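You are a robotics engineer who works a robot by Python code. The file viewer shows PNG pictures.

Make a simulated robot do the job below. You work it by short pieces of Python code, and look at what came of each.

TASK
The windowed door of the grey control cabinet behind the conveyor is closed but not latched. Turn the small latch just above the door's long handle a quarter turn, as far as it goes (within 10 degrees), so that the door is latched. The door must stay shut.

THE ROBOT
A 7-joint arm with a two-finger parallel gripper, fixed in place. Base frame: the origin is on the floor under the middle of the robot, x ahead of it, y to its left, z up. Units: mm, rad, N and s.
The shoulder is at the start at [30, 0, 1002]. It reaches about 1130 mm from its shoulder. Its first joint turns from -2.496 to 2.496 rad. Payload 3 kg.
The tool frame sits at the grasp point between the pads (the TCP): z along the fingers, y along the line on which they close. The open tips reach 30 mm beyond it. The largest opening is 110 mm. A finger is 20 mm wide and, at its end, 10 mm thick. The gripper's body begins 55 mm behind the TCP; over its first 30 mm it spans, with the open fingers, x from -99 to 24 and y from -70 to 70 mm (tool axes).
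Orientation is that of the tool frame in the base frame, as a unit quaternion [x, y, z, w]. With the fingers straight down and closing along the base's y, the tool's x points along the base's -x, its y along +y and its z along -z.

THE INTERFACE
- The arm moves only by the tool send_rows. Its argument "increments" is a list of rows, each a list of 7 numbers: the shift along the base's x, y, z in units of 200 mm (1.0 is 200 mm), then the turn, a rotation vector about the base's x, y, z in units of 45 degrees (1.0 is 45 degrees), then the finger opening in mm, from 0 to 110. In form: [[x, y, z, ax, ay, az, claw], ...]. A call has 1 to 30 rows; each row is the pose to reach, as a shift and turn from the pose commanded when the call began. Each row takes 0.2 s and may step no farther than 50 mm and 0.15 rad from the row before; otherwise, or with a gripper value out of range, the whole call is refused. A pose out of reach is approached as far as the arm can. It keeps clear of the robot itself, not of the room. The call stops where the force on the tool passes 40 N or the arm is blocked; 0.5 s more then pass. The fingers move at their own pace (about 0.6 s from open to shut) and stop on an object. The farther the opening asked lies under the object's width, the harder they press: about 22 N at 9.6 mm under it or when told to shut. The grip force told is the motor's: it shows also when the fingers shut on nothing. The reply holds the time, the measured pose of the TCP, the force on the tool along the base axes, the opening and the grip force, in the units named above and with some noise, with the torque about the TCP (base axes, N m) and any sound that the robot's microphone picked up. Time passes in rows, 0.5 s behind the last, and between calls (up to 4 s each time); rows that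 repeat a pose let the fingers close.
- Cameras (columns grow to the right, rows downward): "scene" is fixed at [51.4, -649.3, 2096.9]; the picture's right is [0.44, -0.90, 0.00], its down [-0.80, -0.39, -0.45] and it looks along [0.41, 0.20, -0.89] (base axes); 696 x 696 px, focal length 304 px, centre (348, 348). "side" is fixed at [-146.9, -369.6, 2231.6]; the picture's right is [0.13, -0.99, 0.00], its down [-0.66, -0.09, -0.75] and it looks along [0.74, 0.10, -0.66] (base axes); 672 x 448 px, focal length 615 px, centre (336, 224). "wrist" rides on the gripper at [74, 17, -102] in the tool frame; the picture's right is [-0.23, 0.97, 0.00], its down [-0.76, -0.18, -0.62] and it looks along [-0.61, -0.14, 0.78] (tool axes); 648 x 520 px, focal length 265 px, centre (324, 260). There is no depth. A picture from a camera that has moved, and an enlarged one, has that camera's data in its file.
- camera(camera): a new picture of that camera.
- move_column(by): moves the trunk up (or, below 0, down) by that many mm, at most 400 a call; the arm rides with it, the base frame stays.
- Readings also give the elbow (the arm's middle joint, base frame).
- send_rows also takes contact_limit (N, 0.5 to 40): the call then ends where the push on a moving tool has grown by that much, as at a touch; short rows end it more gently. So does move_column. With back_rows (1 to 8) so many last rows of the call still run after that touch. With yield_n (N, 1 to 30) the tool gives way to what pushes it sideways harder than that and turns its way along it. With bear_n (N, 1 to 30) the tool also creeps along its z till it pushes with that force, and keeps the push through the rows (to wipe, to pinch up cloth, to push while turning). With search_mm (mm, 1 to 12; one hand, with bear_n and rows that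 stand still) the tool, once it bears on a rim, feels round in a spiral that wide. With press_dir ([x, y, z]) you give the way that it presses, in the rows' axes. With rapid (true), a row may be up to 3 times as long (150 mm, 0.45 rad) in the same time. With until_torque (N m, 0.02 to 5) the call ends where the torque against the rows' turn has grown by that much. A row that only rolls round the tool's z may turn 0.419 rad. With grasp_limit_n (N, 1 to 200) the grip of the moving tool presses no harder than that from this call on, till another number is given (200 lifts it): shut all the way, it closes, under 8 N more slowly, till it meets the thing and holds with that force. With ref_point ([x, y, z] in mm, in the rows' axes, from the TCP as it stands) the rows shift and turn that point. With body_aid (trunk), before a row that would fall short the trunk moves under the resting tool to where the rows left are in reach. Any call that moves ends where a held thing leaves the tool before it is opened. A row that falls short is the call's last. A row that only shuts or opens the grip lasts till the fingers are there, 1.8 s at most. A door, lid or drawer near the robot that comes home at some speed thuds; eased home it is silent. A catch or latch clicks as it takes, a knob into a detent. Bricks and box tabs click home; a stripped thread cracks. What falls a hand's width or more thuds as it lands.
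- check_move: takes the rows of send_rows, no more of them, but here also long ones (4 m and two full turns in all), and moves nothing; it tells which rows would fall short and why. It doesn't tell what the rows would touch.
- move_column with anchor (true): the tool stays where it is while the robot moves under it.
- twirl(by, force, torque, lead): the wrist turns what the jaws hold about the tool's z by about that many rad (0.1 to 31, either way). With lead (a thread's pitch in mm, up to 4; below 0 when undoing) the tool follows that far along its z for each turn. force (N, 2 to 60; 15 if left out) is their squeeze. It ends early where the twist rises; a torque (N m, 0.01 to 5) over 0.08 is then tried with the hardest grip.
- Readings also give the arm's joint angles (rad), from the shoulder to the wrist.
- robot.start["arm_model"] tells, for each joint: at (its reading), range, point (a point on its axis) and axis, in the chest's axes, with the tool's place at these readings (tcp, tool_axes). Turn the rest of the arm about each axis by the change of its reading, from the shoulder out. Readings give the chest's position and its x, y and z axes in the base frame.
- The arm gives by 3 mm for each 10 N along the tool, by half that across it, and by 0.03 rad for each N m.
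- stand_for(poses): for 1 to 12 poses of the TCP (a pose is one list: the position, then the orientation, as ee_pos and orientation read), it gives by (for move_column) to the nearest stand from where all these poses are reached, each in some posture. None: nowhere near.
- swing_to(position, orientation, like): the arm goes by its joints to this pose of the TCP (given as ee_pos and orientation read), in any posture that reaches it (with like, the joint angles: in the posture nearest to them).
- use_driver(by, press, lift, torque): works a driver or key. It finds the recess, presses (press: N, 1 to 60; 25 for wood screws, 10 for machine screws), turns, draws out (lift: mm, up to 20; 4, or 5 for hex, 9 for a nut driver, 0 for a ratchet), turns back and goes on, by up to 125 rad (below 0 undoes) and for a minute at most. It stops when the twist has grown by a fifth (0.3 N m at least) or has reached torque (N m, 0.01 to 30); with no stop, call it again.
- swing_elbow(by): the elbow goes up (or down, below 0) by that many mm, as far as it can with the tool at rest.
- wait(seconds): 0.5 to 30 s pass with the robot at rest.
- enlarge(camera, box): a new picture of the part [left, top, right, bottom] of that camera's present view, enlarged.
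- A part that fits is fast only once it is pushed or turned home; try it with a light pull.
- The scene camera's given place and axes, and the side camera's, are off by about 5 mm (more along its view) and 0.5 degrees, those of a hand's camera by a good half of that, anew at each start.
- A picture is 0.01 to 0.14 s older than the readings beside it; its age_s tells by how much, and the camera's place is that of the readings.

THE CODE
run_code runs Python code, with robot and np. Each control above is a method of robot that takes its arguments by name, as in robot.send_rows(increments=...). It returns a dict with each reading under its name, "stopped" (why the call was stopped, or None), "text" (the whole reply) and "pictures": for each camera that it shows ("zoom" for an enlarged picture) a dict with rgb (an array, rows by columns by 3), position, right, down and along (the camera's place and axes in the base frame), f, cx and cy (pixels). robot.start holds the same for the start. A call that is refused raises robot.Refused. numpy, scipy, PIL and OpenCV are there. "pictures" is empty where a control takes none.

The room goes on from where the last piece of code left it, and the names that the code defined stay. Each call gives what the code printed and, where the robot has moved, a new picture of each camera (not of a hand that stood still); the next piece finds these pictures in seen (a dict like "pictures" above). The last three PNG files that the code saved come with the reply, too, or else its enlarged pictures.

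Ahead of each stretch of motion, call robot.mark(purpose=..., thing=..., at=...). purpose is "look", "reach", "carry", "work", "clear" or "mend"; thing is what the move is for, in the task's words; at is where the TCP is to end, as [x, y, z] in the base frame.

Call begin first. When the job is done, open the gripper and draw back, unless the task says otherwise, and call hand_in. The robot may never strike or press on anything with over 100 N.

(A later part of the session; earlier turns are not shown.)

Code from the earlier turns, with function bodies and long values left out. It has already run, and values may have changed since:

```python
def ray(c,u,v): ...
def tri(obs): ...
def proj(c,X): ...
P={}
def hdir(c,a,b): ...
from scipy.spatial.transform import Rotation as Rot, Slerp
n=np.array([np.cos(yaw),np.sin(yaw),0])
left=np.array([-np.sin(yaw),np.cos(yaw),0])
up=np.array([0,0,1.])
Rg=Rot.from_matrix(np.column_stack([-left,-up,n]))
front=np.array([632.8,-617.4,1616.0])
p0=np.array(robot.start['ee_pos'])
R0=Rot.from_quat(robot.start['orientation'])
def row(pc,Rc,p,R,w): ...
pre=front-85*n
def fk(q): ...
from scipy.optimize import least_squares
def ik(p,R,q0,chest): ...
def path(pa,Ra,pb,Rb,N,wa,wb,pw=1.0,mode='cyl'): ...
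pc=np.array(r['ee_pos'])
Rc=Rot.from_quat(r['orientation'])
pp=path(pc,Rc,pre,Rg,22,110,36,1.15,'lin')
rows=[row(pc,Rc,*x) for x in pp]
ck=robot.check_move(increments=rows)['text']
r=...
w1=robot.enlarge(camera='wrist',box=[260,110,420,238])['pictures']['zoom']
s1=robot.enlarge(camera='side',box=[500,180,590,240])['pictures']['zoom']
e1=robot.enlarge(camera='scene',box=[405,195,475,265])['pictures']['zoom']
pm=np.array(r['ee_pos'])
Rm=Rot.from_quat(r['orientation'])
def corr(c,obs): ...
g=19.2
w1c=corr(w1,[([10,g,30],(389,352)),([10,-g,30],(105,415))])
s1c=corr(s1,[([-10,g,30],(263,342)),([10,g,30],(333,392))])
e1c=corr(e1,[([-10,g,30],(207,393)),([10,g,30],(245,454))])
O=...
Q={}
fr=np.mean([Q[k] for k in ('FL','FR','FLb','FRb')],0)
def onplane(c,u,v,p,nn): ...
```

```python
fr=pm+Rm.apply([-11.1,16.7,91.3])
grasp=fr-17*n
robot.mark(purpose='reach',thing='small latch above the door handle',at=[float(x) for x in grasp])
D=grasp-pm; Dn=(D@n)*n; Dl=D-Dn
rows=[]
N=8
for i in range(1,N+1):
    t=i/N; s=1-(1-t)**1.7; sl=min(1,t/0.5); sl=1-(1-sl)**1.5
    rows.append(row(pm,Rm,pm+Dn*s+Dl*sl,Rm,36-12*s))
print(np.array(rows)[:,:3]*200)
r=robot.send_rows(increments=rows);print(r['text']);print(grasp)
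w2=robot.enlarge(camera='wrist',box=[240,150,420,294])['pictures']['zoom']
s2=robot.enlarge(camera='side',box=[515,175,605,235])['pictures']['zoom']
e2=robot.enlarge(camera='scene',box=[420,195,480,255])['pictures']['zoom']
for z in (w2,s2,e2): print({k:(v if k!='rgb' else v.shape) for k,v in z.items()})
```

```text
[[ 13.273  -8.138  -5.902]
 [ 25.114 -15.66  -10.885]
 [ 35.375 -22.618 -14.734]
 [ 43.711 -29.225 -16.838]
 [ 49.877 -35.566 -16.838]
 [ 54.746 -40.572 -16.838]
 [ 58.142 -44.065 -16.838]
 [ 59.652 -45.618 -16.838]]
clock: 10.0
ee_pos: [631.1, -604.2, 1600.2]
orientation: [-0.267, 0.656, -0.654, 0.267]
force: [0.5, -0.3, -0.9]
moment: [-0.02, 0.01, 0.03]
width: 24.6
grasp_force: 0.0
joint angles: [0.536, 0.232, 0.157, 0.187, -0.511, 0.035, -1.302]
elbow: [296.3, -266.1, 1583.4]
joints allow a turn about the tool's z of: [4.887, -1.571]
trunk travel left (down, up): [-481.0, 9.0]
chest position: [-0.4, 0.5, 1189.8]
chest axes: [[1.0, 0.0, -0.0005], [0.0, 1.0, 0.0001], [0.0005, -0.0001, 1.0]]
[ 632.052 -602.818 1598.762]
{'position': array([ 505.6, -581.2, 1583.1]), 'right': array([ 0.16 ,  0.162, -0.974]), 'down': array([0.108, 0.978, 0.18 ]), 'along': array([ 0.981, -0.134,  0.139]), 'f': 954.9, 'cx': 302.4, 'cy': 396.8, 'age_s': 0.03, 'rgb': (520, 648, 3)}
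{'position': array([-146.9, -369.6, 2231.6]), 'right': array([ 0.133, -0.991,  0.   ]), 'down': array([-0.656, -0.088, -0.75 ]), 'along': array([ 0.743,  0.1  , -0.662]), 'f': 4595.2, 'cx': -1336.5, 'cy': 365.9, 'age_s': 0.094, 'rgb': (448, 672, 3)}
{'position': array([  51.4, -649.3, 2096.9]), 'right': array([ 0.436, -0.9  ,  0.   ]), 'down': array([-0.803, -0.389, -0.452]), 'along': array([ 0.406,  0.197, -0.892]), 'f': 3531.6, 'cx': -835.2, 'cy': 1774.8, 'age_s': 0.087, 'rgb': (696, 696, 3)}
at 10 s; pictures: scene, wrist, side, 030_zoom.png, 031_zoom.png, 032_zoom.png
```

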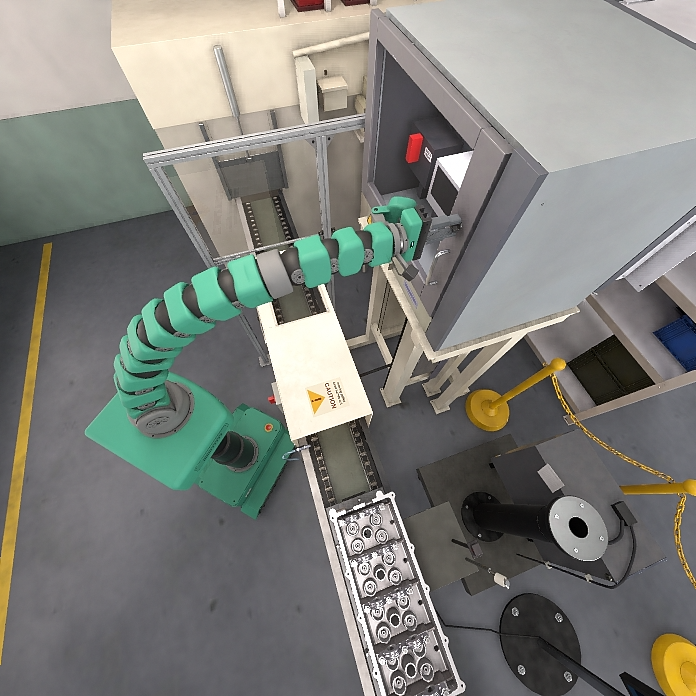

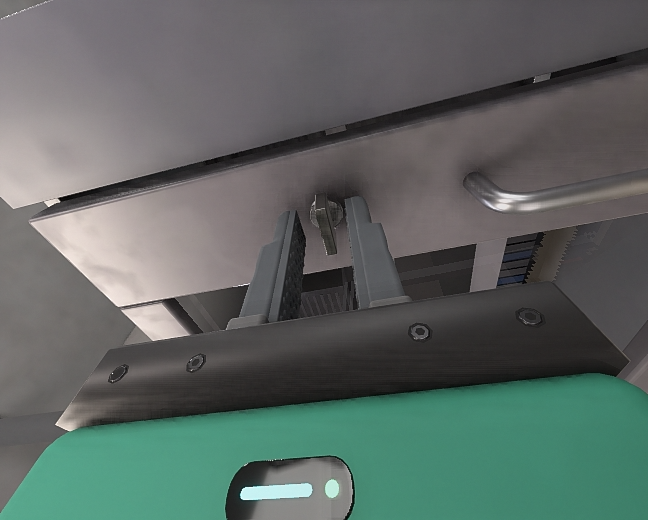

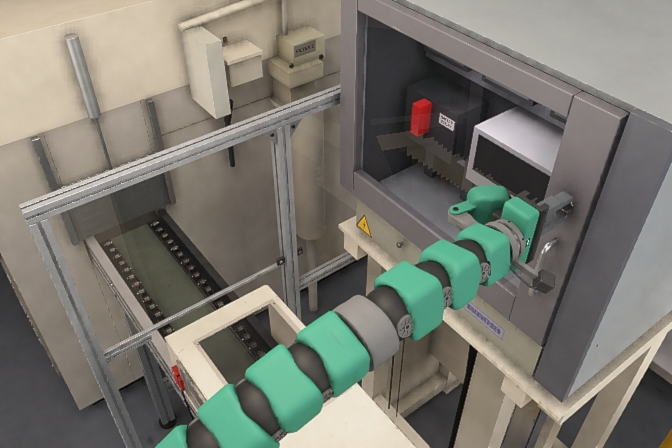

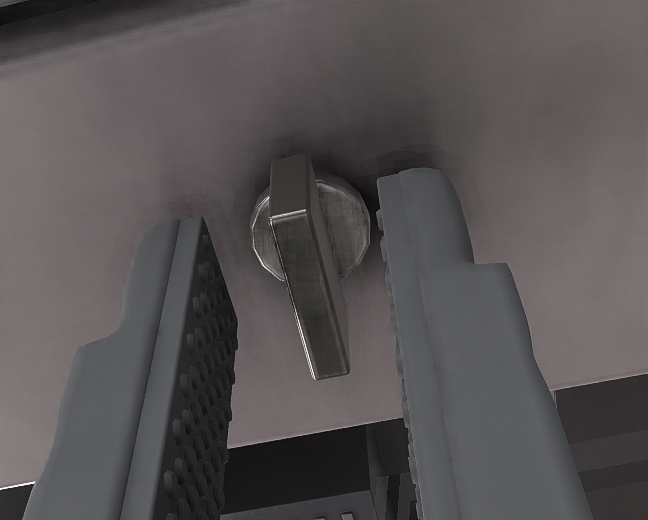

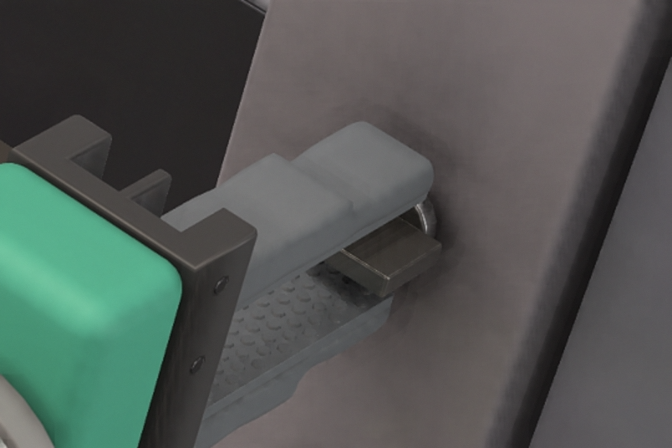

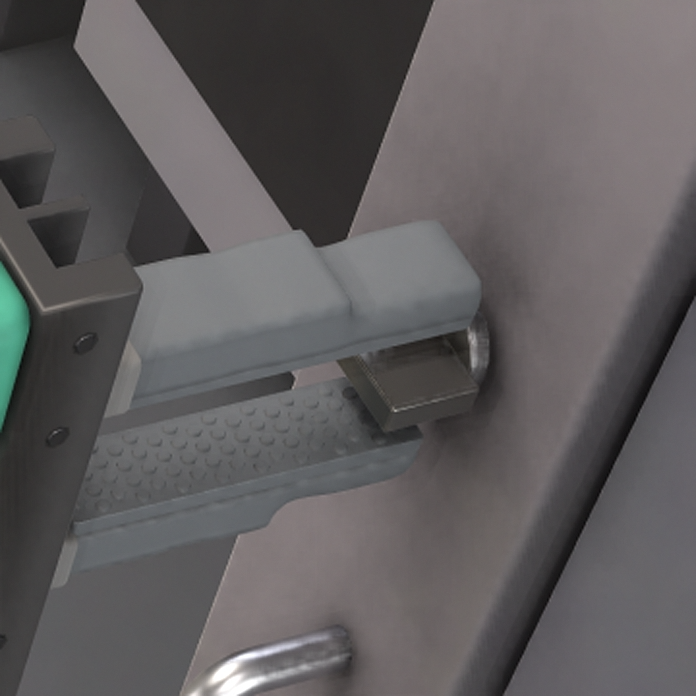

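```python
pm1,Rm1=pm,Rm
pm=np.array(r['ee_pos']);Rm=Rot.from_quat(r['orientation'])
g=12.3+1.2
w2c=corr(w2,[([10,g,30],(378,178)),([10,-g,30],(203,217))])
s2c=corr(s2,[([10,g,30],(393,297))])
e2c=corr(e2,[([10,g,30],(421,427))])
O2={'FR':((271,217),(388,280),(393,408)),'BR':((272,160),(441,244),(478,388)),'FRb':((306,210),(382,296),(386,431))}
for k,(a,b,c) in O2.items():
    X,e=tri([(w2c,*a),(s2c,*b),(e2c,*c)]);print(k,X,e,'tool',Rm.inv().apply(X-pm))
W2={'FR':(271,217),'FRb':(306,210),'FL':(314,380),'FLb':(350,373),'BR':(272,160)}
for k,a in W2.items():
    X,e=tri([(w2c,*a),(w1c,*O[k][0])]);print('ww',k,X,e,'tool',Rm.inv().apply(X-pm), 'prev',Rm.inv().apply(Q[k]-pm))
zt=Rm.apply([0,0,1])
for dep in (15,16,17,18,19):
    XX={k:Rm.inv().apply(onplane(w2c,*W2[k],pm+dep*zt,zt)-pm) for k in ('FR','FRb','FL','FLb')}
    print(dep,np.mean(list(XX.values()),0),XX['FR']-XX['FL'],XX['FRb']-XX['FLb'],Rm.inv().apply(onplane(w2c,310,229,pm+(dep+18.5)*zt,zt)-pm))
print(Rm.inv().apply(n))
```

```text
offset [ 3.573 11.068]
offset [27.336 -9.795]
offset [ 26.16  -73.467]
FR [ 631.571 -626.18  1601.275] [0.6, 0.5, 1.0] tool [15.029 -1.133 16.043]
BR [ 644.329 -639.258 1601.466] [0.4, 1.0, 1.4] tool [15.049 -1.372 34.312]
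FRb [ 631.66  -626.274 1596.228] [0.8, 0.9, 1.5] tool [15.036  3.914 16.186]
ww FR [ 636.765 -626.941 1601.82 ] [0.5, 0.5] tool [11.847 -1.685 20.216] prev [12.226 -1.206 16.594]
ww FRb [ 637.624 -627.138 1596.69 ] [0.6, 0.6] tool [11.375  3.443 20.971] prev [12.013  3.987 16.946]
ww FL [ 654.296 -605.452 1601.801] [0.5, 0.5] tool [-15.712  -1.629  17.107] prev [-15.657  -0.879  16.398]
ww FLb [ 654.651 -605.697 1596.183] [0.2, 0.2] tool [-15.789   3.988  17.545] prev [-15.849   4.395  16.779]
ww BR [ 648.928 -640.132 1601.852] [0.8, 0.8] tool [12.371 -1.765 38.151] prev [11.992 -1.231 35.124]
15 [ 0.528  1.236 15.   ] [28.703  0.45  -0.   ] [28.585 -0.357  0.   ] [ 2.273  1.485 33.5  ]
16 [-0.086  1.101 16.   ] [28.944  0.454 -0.   ] [28.825 -0.36   0.   ] [ 1.754  1.37  34.5  ]
17 [-0.7    0.967 17.   ] [29.185  0.457  0.   ] [29.065 -0.363  0.   ] [ 1.235  1.256 35.5  ]
18 [-1.314  0.832 18.   ] [29.426  0.461  0.   ] [29.304 -0.366 -0.   ] [ 0.717  1.141 36.5  ]
19 [-1.928  0.697 19.   ] [29.667  0.465 -0.   ] [29.544 -0.369  0.   ] [ 0.198  1.026 37.5  ]
[ 0.003 -0.003  1.   ]
at 10 s; pictures: none, as the robot has not moved
```

```python
t=robot.camera(camera='wrist');print({k:v for k,v in t.items() if k!='pictures'});print({k:v for k,v in t['pictures']['wrist'].items() if k!='rgb'})
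cw=robot.start['pictures']['wrist']
mp=R0.inv().apply(cw['position']-p0);mR=R0.inv().as_matrix()@np.column_stack([cw['right'],cw['down'],cw['along']]);print(mp,mR.T)
def toolpose(c):
    Rw=Rot.from_matrix(np.column_stack([c['right'],c['down'],c['along']])@mR.T)
    return c['position']-Rw.apply(mp),Rw
for c in (w1,w2,t['pictures']['wrist'],seen['wrist']):
    a,b=toolpose(c);print(a,b.as_quat())
print(pm1,pm)
def intool(c):
    c=dict(c);c['position']=mp;c['right'],c['down'],c['along']=mR.T;return c
for c,g,o in ((w1,19.2,((389,352),(105,415))),(w2,13.5,((378,178),(203,217)))):
    ct=intool(c);print([np.array(uv)-proj(ct,[10,s*g,30]) for s,uv in zip((1,-1),o)])
w3=robot.enlarge(camera='wrist',box=[275,178,383,264])['pictures']['zoom']
```

```text
{'stopped': None, 'text': 'taken', 'taken': ''}
{'position': array([ 505.6, -581.2, 1583.1]), 'right': array([ 0.16 ,  0.162, -0.974]), 'down': array([0.108, 0.978, 0.18 ]), 'along': array([ 0.981, -0.134,  0.139]), 'f': 265.3, 'cx': 324.0, 'cy': 260.0, 'age_s': 0.03}
[  74.736   15.551 -102.151] [[-0.226  0.974  0.001]
 [-0.76  -0.176 -0.625]
 [-0.609 -0.142  0.78 ]]
[ 572.751 -557.685 1614.71 ] [ 0.266 -0.655  0.656 -0.264]
[ 630.444 -602.279 1598.321] [-0.266  0.657 -0.653  0.266]
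[ 630.444 -602.279 1598.321] [-0.266  0.657 -0.653  0.266]
[ 630.444 -602.279 1598.321] [-0.266  0.657 -0.653  0.266]
[ 572.4 -557.2 1615.6] [ 631.1 -604.2 1600.2]
[array([-8.275,  1.419]), array([-14.676,   5.739])]
[array([-9.315,  2.282]), array([-10.853,   4.615])]
at 10 s; pictures: 035_zoom.png
```

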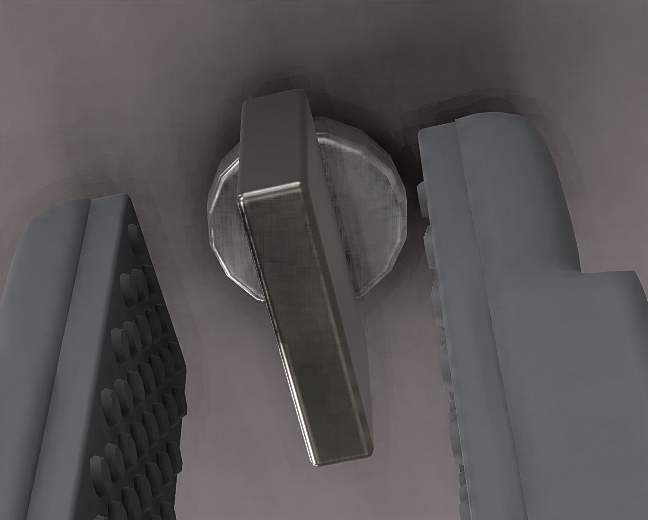

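```python
def pert(c,dp,dr):
    c=dict(c);Rr=Rot.from_rotvec(dr)
    c['position']=np.array(c['position'])+dp
    for k in ('right','down','along'): c[k]=Rr.apply(c[k])
    return c
def wristcam(c,p,R,dp,dr):
    c=pert(intool(c),dp,dr)
    c['position']=p+R.apply(c['position'])
    for k in ('right','down','along'): c[k]=R.apply(c[k])
    return c
pA=(pm1+toolpose(w1)[0])/2;pB=(pm+toolpose(w2)[0])/2
sg={'FL':(-1,-1,0),'FR':(1,-1,0),'BR':(1,-1,1),'BL':(-1,-1,1),'FLb':(-1,1,0),'FRb':(1,1,0),'BRb':(1,1,1)}
def model(x):
    dS,rS,dE,rE,dW,rW,dA,rA,dB,rB,L,rL=[x[3*i:3*i+3] for i in range(12)]
    Wd,T,Dp,dl,hw,sx,sy,sz=x[36:44]
    RA=Rot.from_rotvec(rA)*Rm1;RB=Rot.from_rotvec(rB)*Rm;PA=pA+dA;PB=pB+dB
    RL=Rot.from_rotvec(rL)*Rg
    lp=lambda k: fr+L+RL.apply([sg[k][0]*Wd/2,sg[k][1]*T/2,sg[k][2]*Dp])
    S=lambda c:pert(c,dS,rS);E=lambda c:pert(c,dE,rE)
    WA=wristcam(w1,PA,RA,dW,rW);WB=wristcam(w2,PB,RB,dW,rW);WC=wristcam(w3,PB,RB,dW,rW)
    res=[]
    def ob(c,X,uv,s=2): res.extend((proj(c,X)-uv)/s)
    for k,(a,b,c) in O.items(): ob(WA,lp(k),a,1.5);ob(S(s1),lp(k),b);ob(E(e1),lp(k),c)
    ob(WA,lp('BRb'),(354,206));ob(S(s1),lp('BL'),(449,143));ob(E(e1),lp('BL'),(503,250))
    for k,a in {'FR':(238,194),'FRb':(302,181),'FL':(313,466),'FLb':(373,455),'BR':(243,98),'BRb':(305,88)}.items(): ob(WC,lp(k),a,2.5)
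    fa=lambda X:PA+RA.apply(X);fb=lambda X:PB+RB.apply(X)
    ga,gb=18+dl,12.1+dl
    ob(WA,fa([hw,ga,30]),(389,352));ob(WA,fa([hw,-ga,30]),(105,415))
    ob(WC,fb([hw,gb,30]),(419,129),3);ob(WC,fb([hw,-gb,30]),(129,193),3)
    ob(S(s1),fa([-hw,ga,30]),(263,342),3);ob(S(s1),fa([hw,ga,30]),(333,392),3)
    ob(E(e1),fa([-hw,ga,30]),(207,393),3);ob(E(e1),fa([hw,ga,30]),(245,454),3)
    ob(S(s2),fb([hw,gb,30]),(393,297),5);ob(E(e2),fb([hw,gb,30]),(421,427),5)
    ob(S(s1),fa([-sx,-ga-sy,sz]),(212,205),2.5);ob(S(s2),fb([-sx,-gb-sy,sz]),(275,154),2.5)
    ob(E(e1),fa([-sx,-ga-sy,sz]),(136,229),2.5);ob(E(e2),fb([-sx,-gb-sy,sz]),(299,231),2.5)
    res+=list(dS/5)+list(rS/.009)+list(dE/5)+list(rE/.009)+list(dW/3)+list(rW/.006)+list(dA/.8)+list(rA/.003)+list(dB/.8)+list(rB/.003)+list(rL/.006)+[(hw-10)/.5]
    return np.array(res),RB.inv().apply(fr+L-PB),(RB.inv()*RL).as_rotvec(),PB
x0=np.r_[np.zeros(36),28,5.3,18.5,1.2,10,8,12,10]
sol=least_squares(lambda x:model(x)[0],x0,x_scale='jac')
res,Lt,Lr,PB=model(sol.x);print(np.sqrt(np.mean(res**2)),Lt,Lr,sol.x[36:],PB);print(sol.x[:36].reshape(-1,3))
```

```text
0.5432728454358668 [ 0.48   1.157 15.998] [ 0.    -0.003 -0.001] [27.47   5.244 18.226  1.007  9.695 10.046 14.018  0.42 ] [ 631.515 -603.082 1599.723]
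[[-1.245  3.685  1.103]
 [ 0.007  0.001 -0.001]
 [-1.816 -0.469 -4.412]
 [ 0.001  0.01   0.002]
 [-3.059  0.925  4.575]
 [-0.001  0.004  0.001]
 [-0.664 -0.24  -0.378]
 [ 0.001  0.    -0.   ]
 [ 0.743  0.158  0.462]
 [-0.001 -0.    -0.001]
 [-1.561  0.141 -0.227]
 [ 0.001  0.001  0.005]]
at 10 s; pictures: none, as the robot has not moved
```

```python
d=Rm.apply([0.4,1.1,1.0])
robot.mark(purpose='reach',thing='small latch above the door handle',at=[float(x) for x in PB+d])
dd=[float(x) for x in d/200]
r=robot.send_rows(increments=[dd+[0,0,0,14],dd+[0,0,0,0],dd+[0,0,0,0]]);print(r['text'])
w4=robot.enlarge(camera='wrist',box=[240,150,420,294])['pictures']['zoom']
e4=robot.enlarge(camera='scene',box=[420,195,480,255])['pictures']['zoom']
```

```text
clock: 11.0
ee_pos: [633.0, -601.9, 1599.2]
orientation: [-0.268, 0.656, -0.654, 0.267]
force: [-0.9, 2.9, 0.2]
mean force: [-0.98, 2.87, 0.16]
moment: [-0.06, -0.02, 0.22]
width: 5.9
grasp_force: 22.2
joint angles: [0.536, 0.234, 0.157, 0.185, -0.497, 0.035, -1.314]
elbow: [295.5, -270.7, 1582.6]
joints allow a turn about the tool's z of: [4.887, -1.745]
trunk travel left (down, up): [-485.0, 5.0]
chest position: [-0.4, 0.7, 1189.8]
chest axes: [[1.0, 0.0, -0.0005], [0.0, 1.0, -0.0001], [0.0005, 0.0001, 1.0]]
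at 11 s; pictures: scene, wrist, side, 037_zoom.png, 038_zoom.png
```

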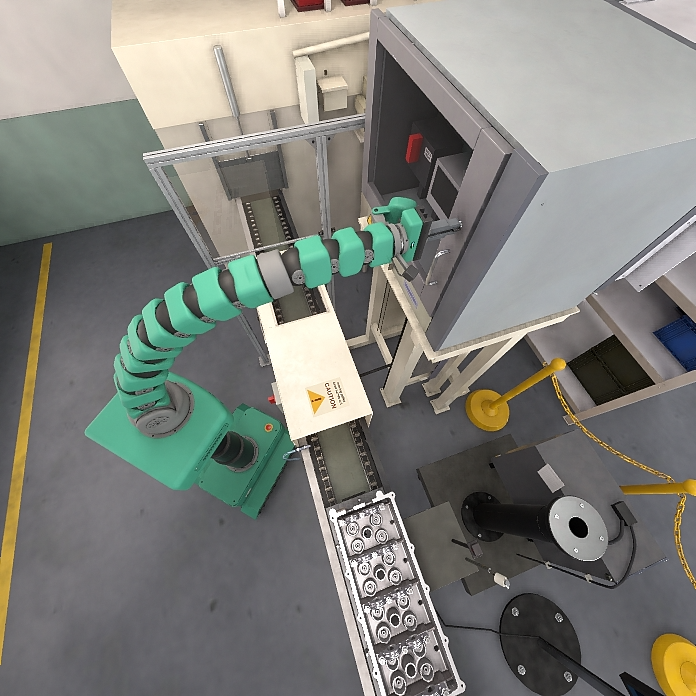

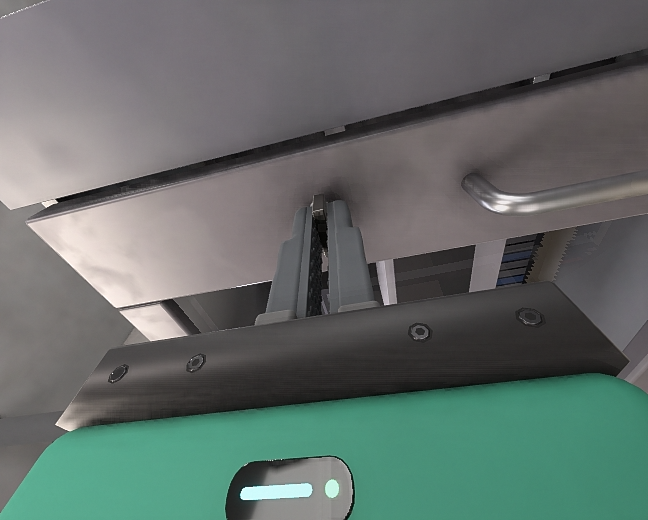

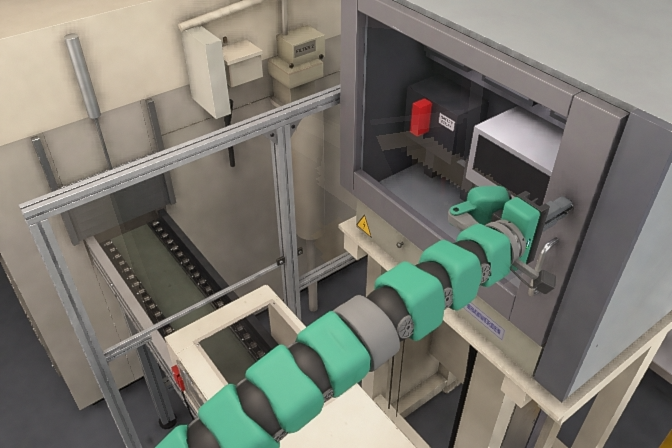

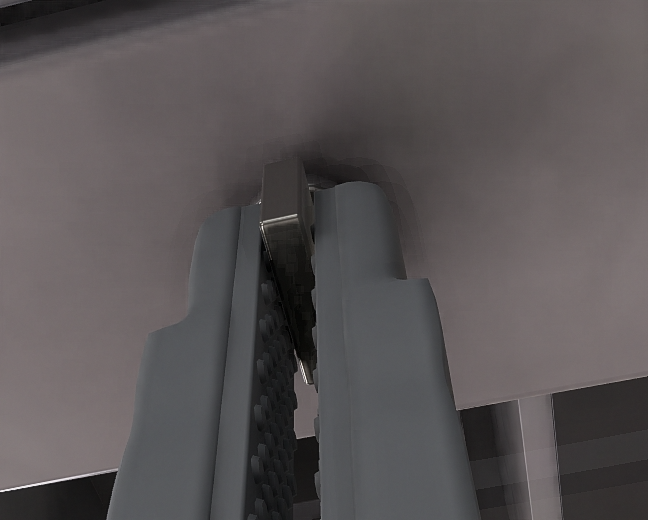

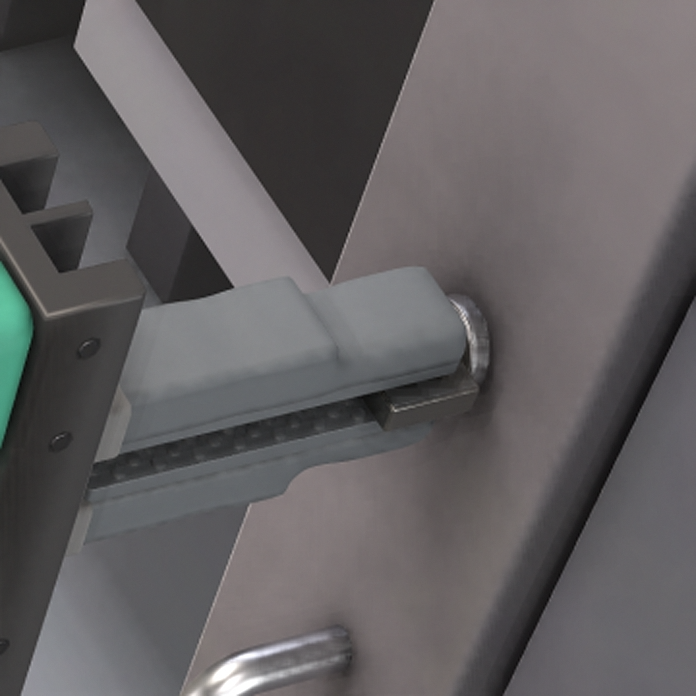

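```python
Rgrip=Rot.from_quat(r['orientation']);pgrip=np.array(r['ee_pos'])
robot.mark(purpose='work',thing='small latch above the door handle',at=[float(x) for x in pgrip])
def turnrows(angs,w=0): return [[0,0,0,*map(float,n*a/45),w] for a in angs]
angs=[0.7,1.5,2.5,3.5,5,7,9.5,13,18,24,31,38,45,52,59,66,72,77,81,84]
rows=turnrows(angs)
print(robot.check_move(increments=rows)['text'])
r=robot.send_rows(increments=rows,until_torque=0.3);print(r['text'])
def rep(r):
    print('turn',np.degrees((Rot.from_quat(r['orientation'])*Rgrip.inv()).as_rotvec()@n),'torque',np.array(r['moment'])@n,'F n,left,up',np.array(r['force'])@np.column_stack([n,left,up]))
rep(r)
w5=robot.enlarge(camera='wrist',box=[240,150,420,294])['pictures']['zoom']
e5=robot.enlarge(camera='scene',box=[420,195,480,255])['pictures']['zoom']
```

```text
every row is in reach
clock: 15.3
ee_pos: [632.5, -601.9, 1599.4]
orientation: [0.237, 0.669, -0.308, 0.634]
force: [-0.6, -2.4, 1.5]
moment: [0.17, 0.11, 0.3]
width: 5.9
grasp_force: 22.1
joint angles: [0.045, 0.26, 0.421, 0.056, -0.222, 0.112, -0.459]
elbow: [323.3, -257.4, 1540.7]
joints allow a turn about the tool's z of: [3.491, -3.316]
trunk travel left (down, up): [-485.0, 5.0]
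chest position: [-0.6, 0.5, 1189.8]
chest axes: [[1.0, 0.0, -0.0003], [0.0, 1.0, 0.0001], [0.0003, -0.0001, 1.0]]
turn 83.60698778903296 torque 0.03965790064372289 F n,left,up [ 1.302 -2.103  1.5  ]
at 15 s; pictures: scene, wrist, side, 042_zoom.png, 043_zoom.png
```

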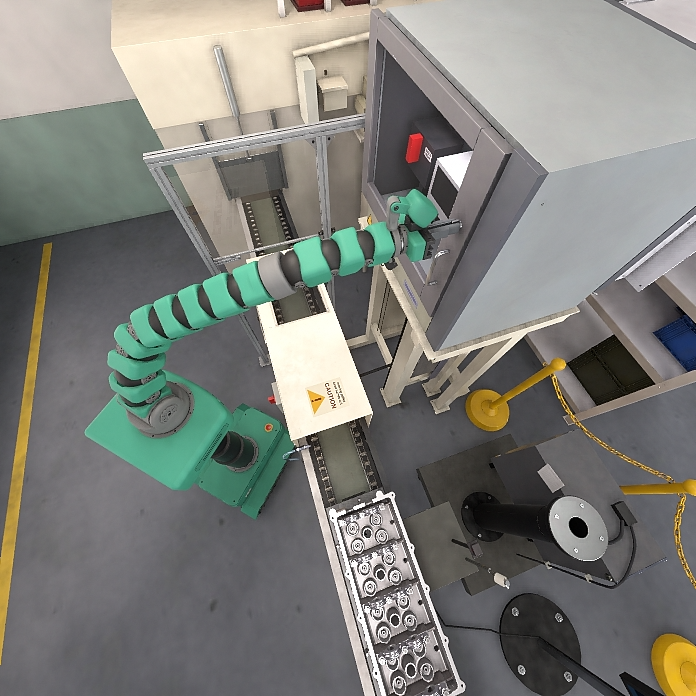

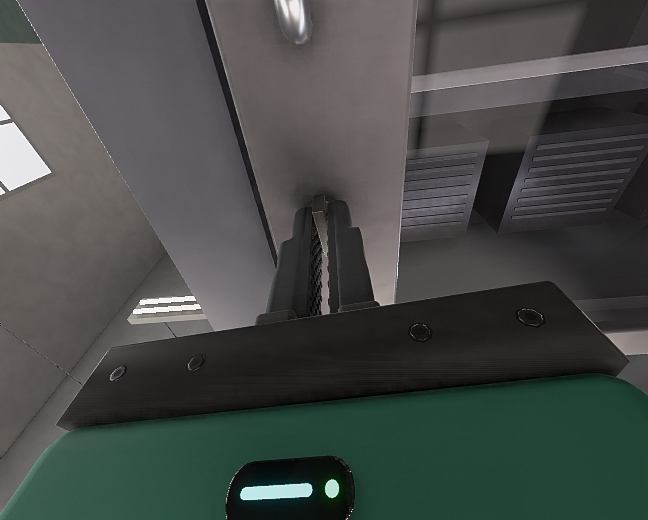

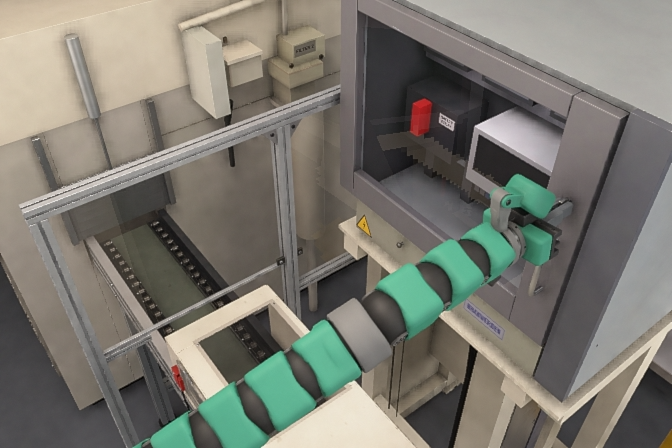

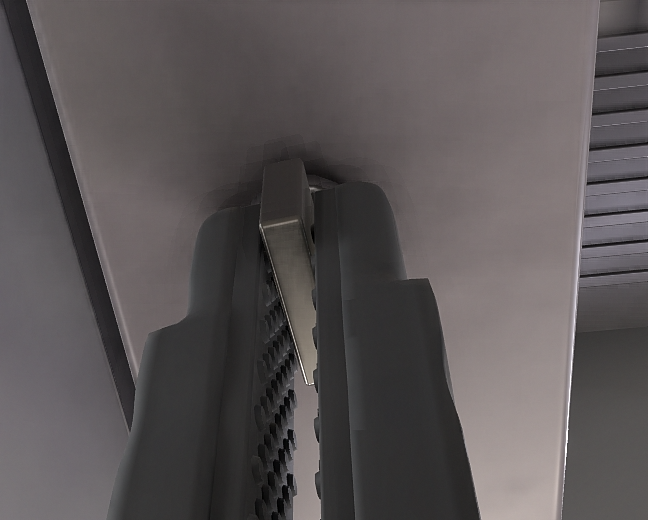

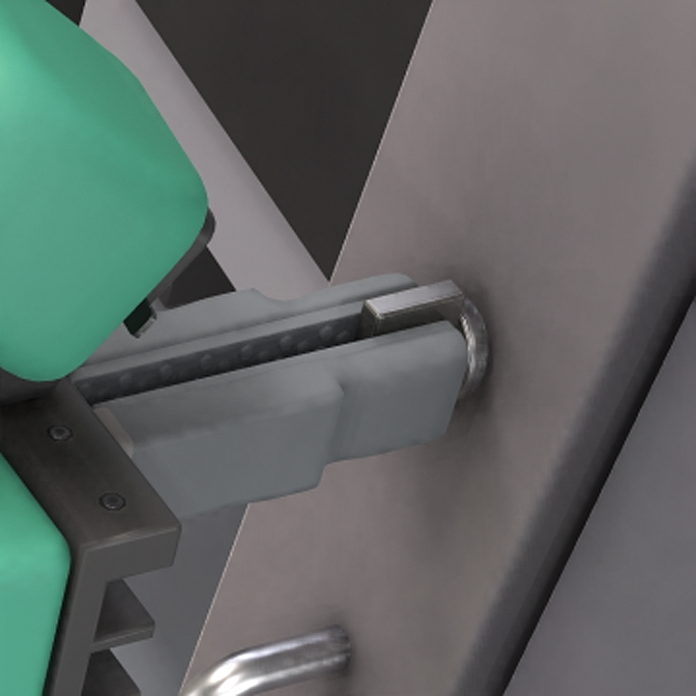

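```python
r=robot.send_rows(increments=turnrows([2,3.5,5,6,7,8,9,10,11,12,13]),until_torque=0.2);print(r['text']);rep(r)
w6=robot.enlarge(camera='wrist',box=[240,150,420,294])['pictures']['zoom']
e6=robot.enlarge(camera='scene',box=[420,195,480,255])['pictures']['zoom']
```

```text
clock: 16.9
ee_pos: [631.4, -603.3, 1600.2]
orientation: [0.271, 0.652, -0.272, 0.654]
force: [-2.1, -2.5, 4.3]
moment: [0.05, 0.08, 0.18]
width: 5.9
grasp_force: 22.2
joint angles: [0.024, 0.264, 0.431, 0.049, -0.182, 0.113, -0.393]
elbow: [323.4, -254.3, 1536.8]
joints allow a turn about the tool's z of: [3.316, -3.316]
trunk travel left (down, up): [-485.0, 5.0]
chest position: [-0.8, 0.5, 1189.9]
chest axes: [[1.0, 0.0, -0.0002], [0.0, 1.0, 0.0001], [0.0002, -0.0001, 1.0]]
heard: click
stopped in row 7: the torque grew by the amount asked; the commanded pose is now the measured one
turn 90.00095297464384 torque -0.022494593469310393 F n,left,up [ 0.328 -3.248  4.3  ]
at 17 s; pictures: scene, wrist, side, 046_zoom.png, 047_zoom.png
```

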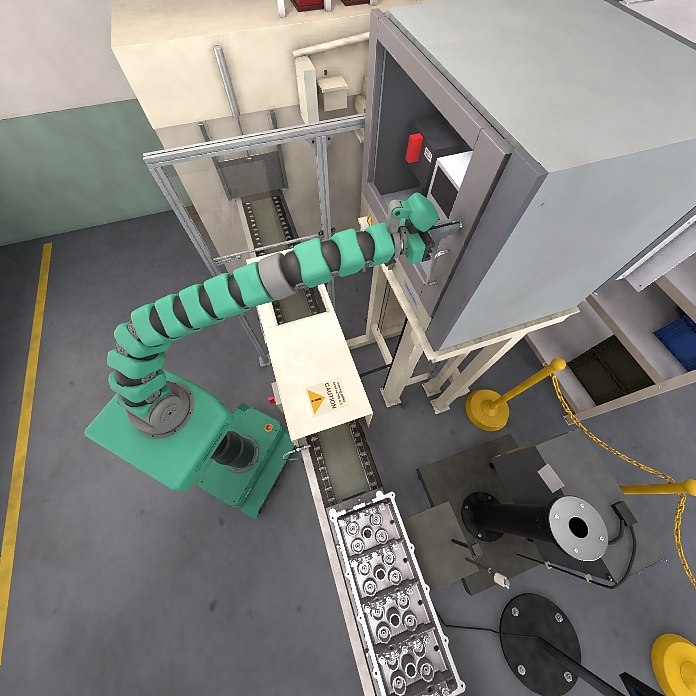

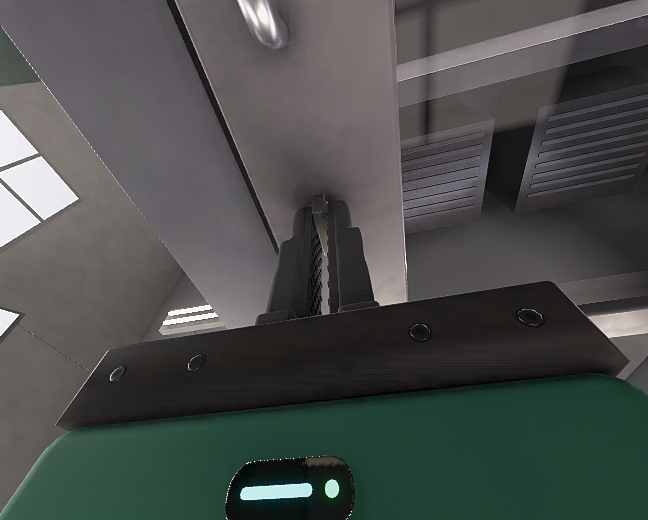

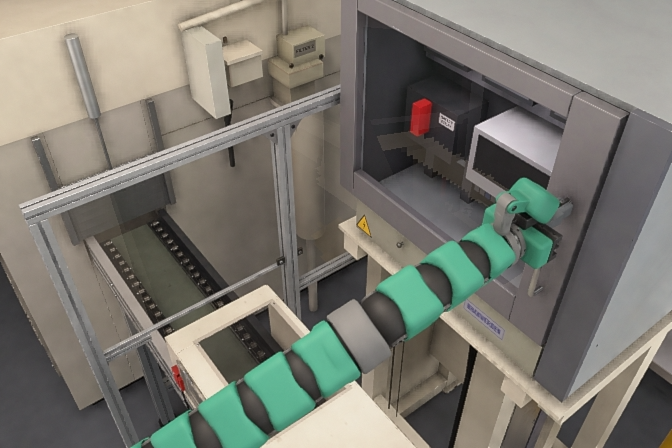

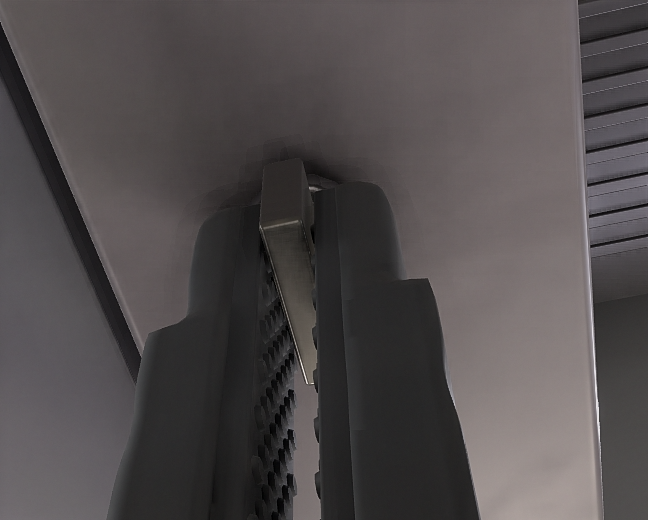

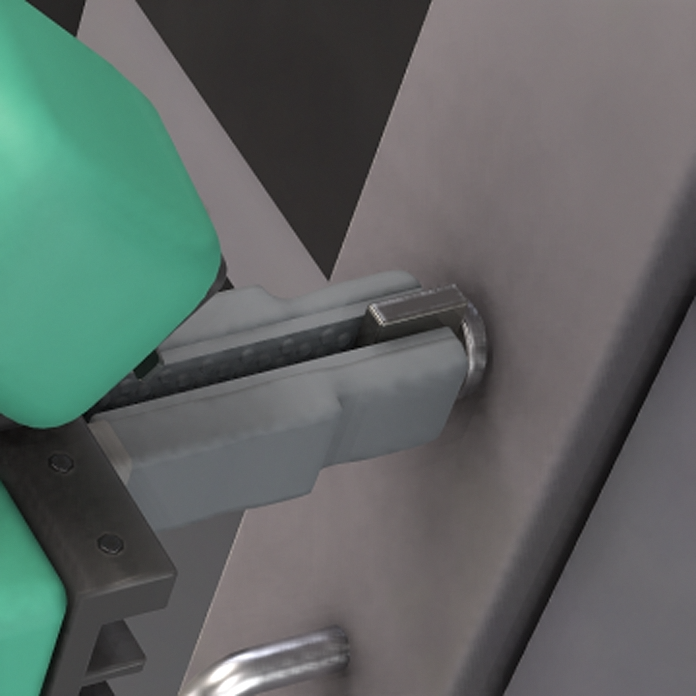

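```python
pc=np.array(r['ee_pos'])
robot.mark(purpose='clear',thing='small latch above the door handle',at=[float(x) for x in pc-140*n])
rows=[[0,0,0,0,0,0,26]]+[[*map(float,-n*d/200),0,0,0,w] for d,w in ((6,34),(20,44),(42,54),(70,62),(98,68),(120,70),(134,70),(140,70))]
ck=robot.check_move(increments=rows)['text'];print(ck)
if 'every row' in ck:
    r=robot.send_rows(increments=rows);print(r['text'])
    w7=robot.enlarge(camera='wrist',box=[270,100,430,228])['pictures']['zoom']
    s7=robot.enlarge(camera='side',box=[524,170,604,250])['pictures']['zoom']
    e7=robot.enlarge(camera='scene',box=[425,195,485,255])['pictures']['zoom']
```

```text
every row is in reach
clock: 22.1
ee_pos: [532.0, -502.0, 1600.4]
orientation: [0.275, 0.651, -0.274, 0.652]
force: [1.1, 0.3, 0.0]
moment: [0.05, 0.03, 0.02]
width: 69.7
grasp_force: 0.0
joint angles: [0.119, 0.014, 0.506, 0.34, -2.459, 0.168, 1.428]
elbow: [146.8, -251.2, 1586.2]
joints allow a turn about the tool's z of: [1.745, -5.76]
trunk travel left (down, up): [-485.0, 5.0]
chest position: [-0.0, -0.1, 1188.3]
chest axes: [[1.0, 0.0, -0.0004], [0.0, 1.0, 0.0001], [0.0004, -0.0001, 1.0]]
at 22 s; pictures: scene, wrist, side, 051_zoom.png, 052_zoom.png, 053_zoom.png
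```

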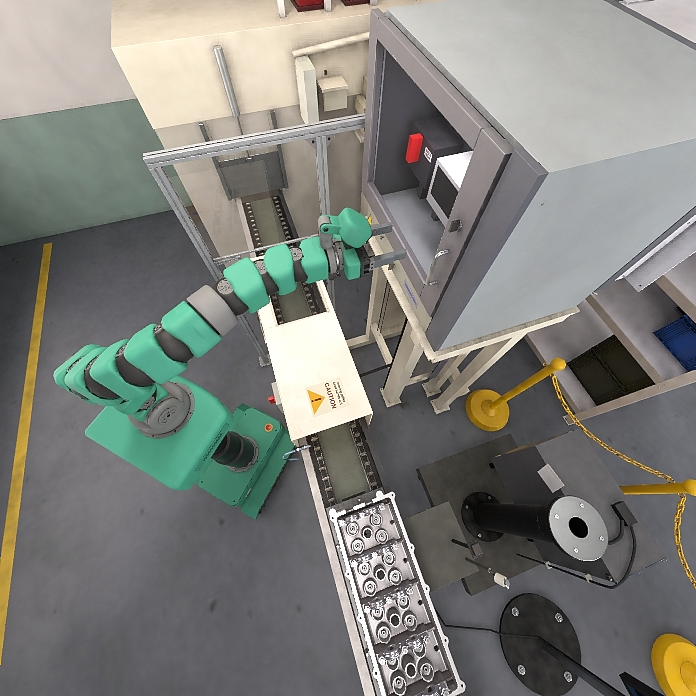

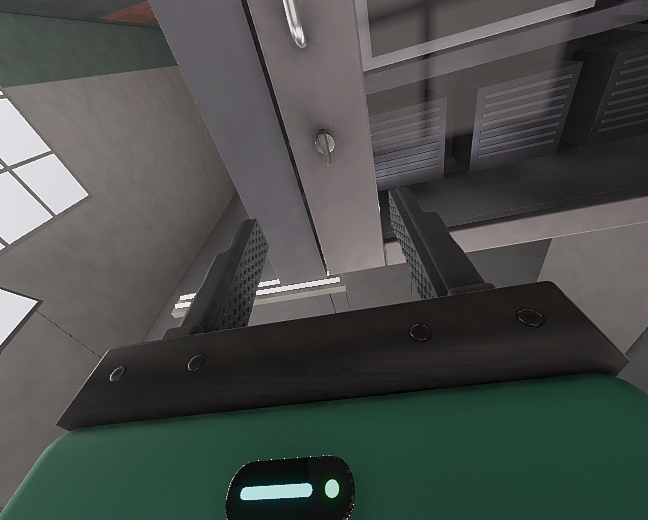

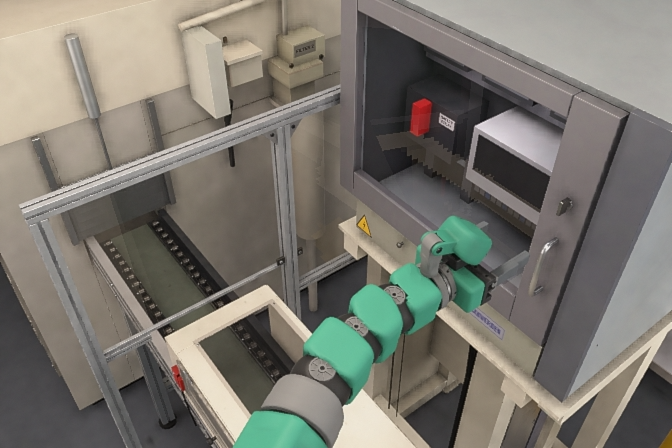

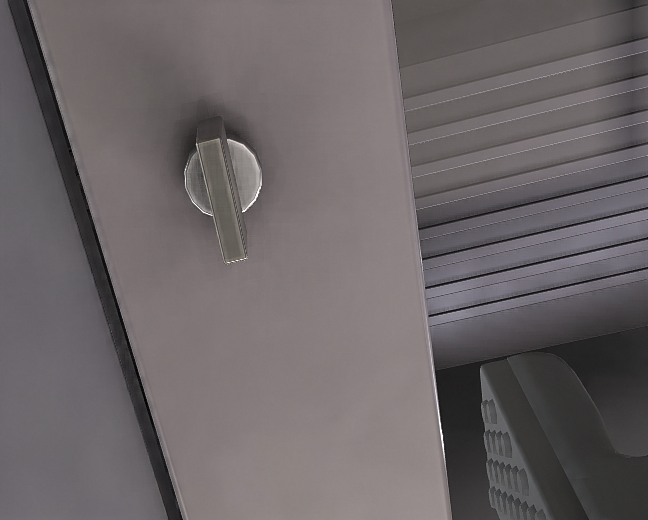

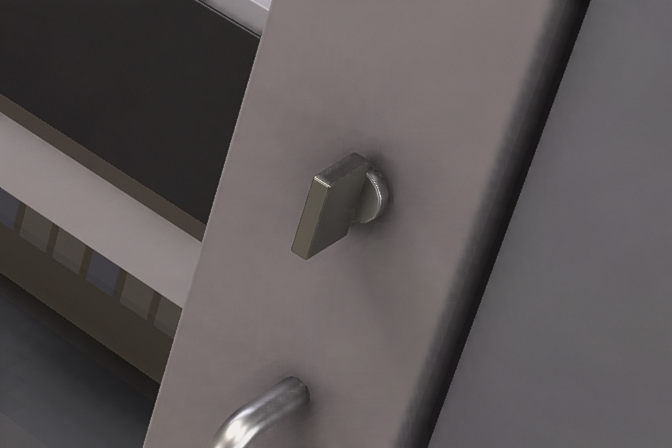

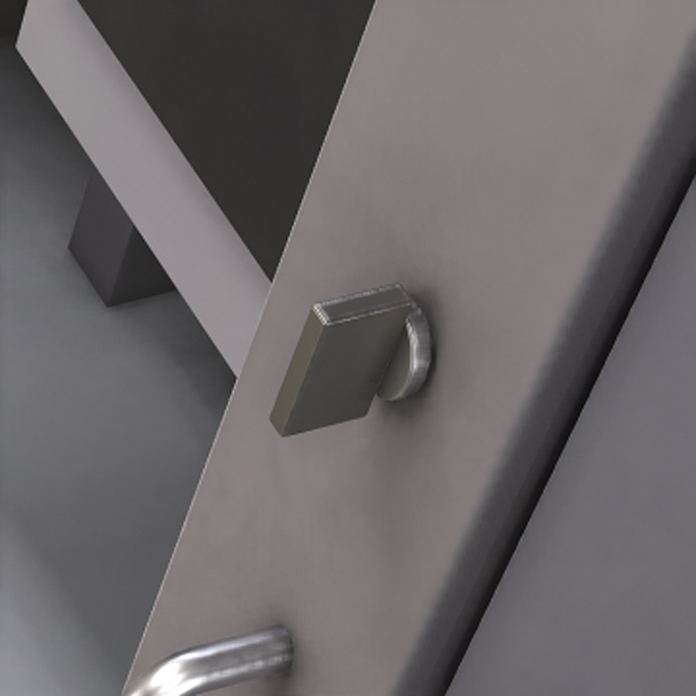

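```python
for c,a,b in ((e7,(326,325),(283,437)),(s7,(328,187),(306,260)),(w7,(247,258),(220,139))):
    p_=np.array(P['FR']) if c is not w7 else fr
    d=onplane(c,*a,p_,n)-onplane(c,*b,p_,n);print('angle from level',np.degrees(np.arctan2(d[2],d@left)),np.linalg.norm(d))
```

```text
angle from level 90.4763494202773 26.414863976034997
angle from level 89.34534726784425 26.473723729845847
angle from level 89.52494137210458 27.364666004835183
at 22 s; pictures: none, as the robot has not moved
```

Request:
hand_in()

```text
Handed in.
```

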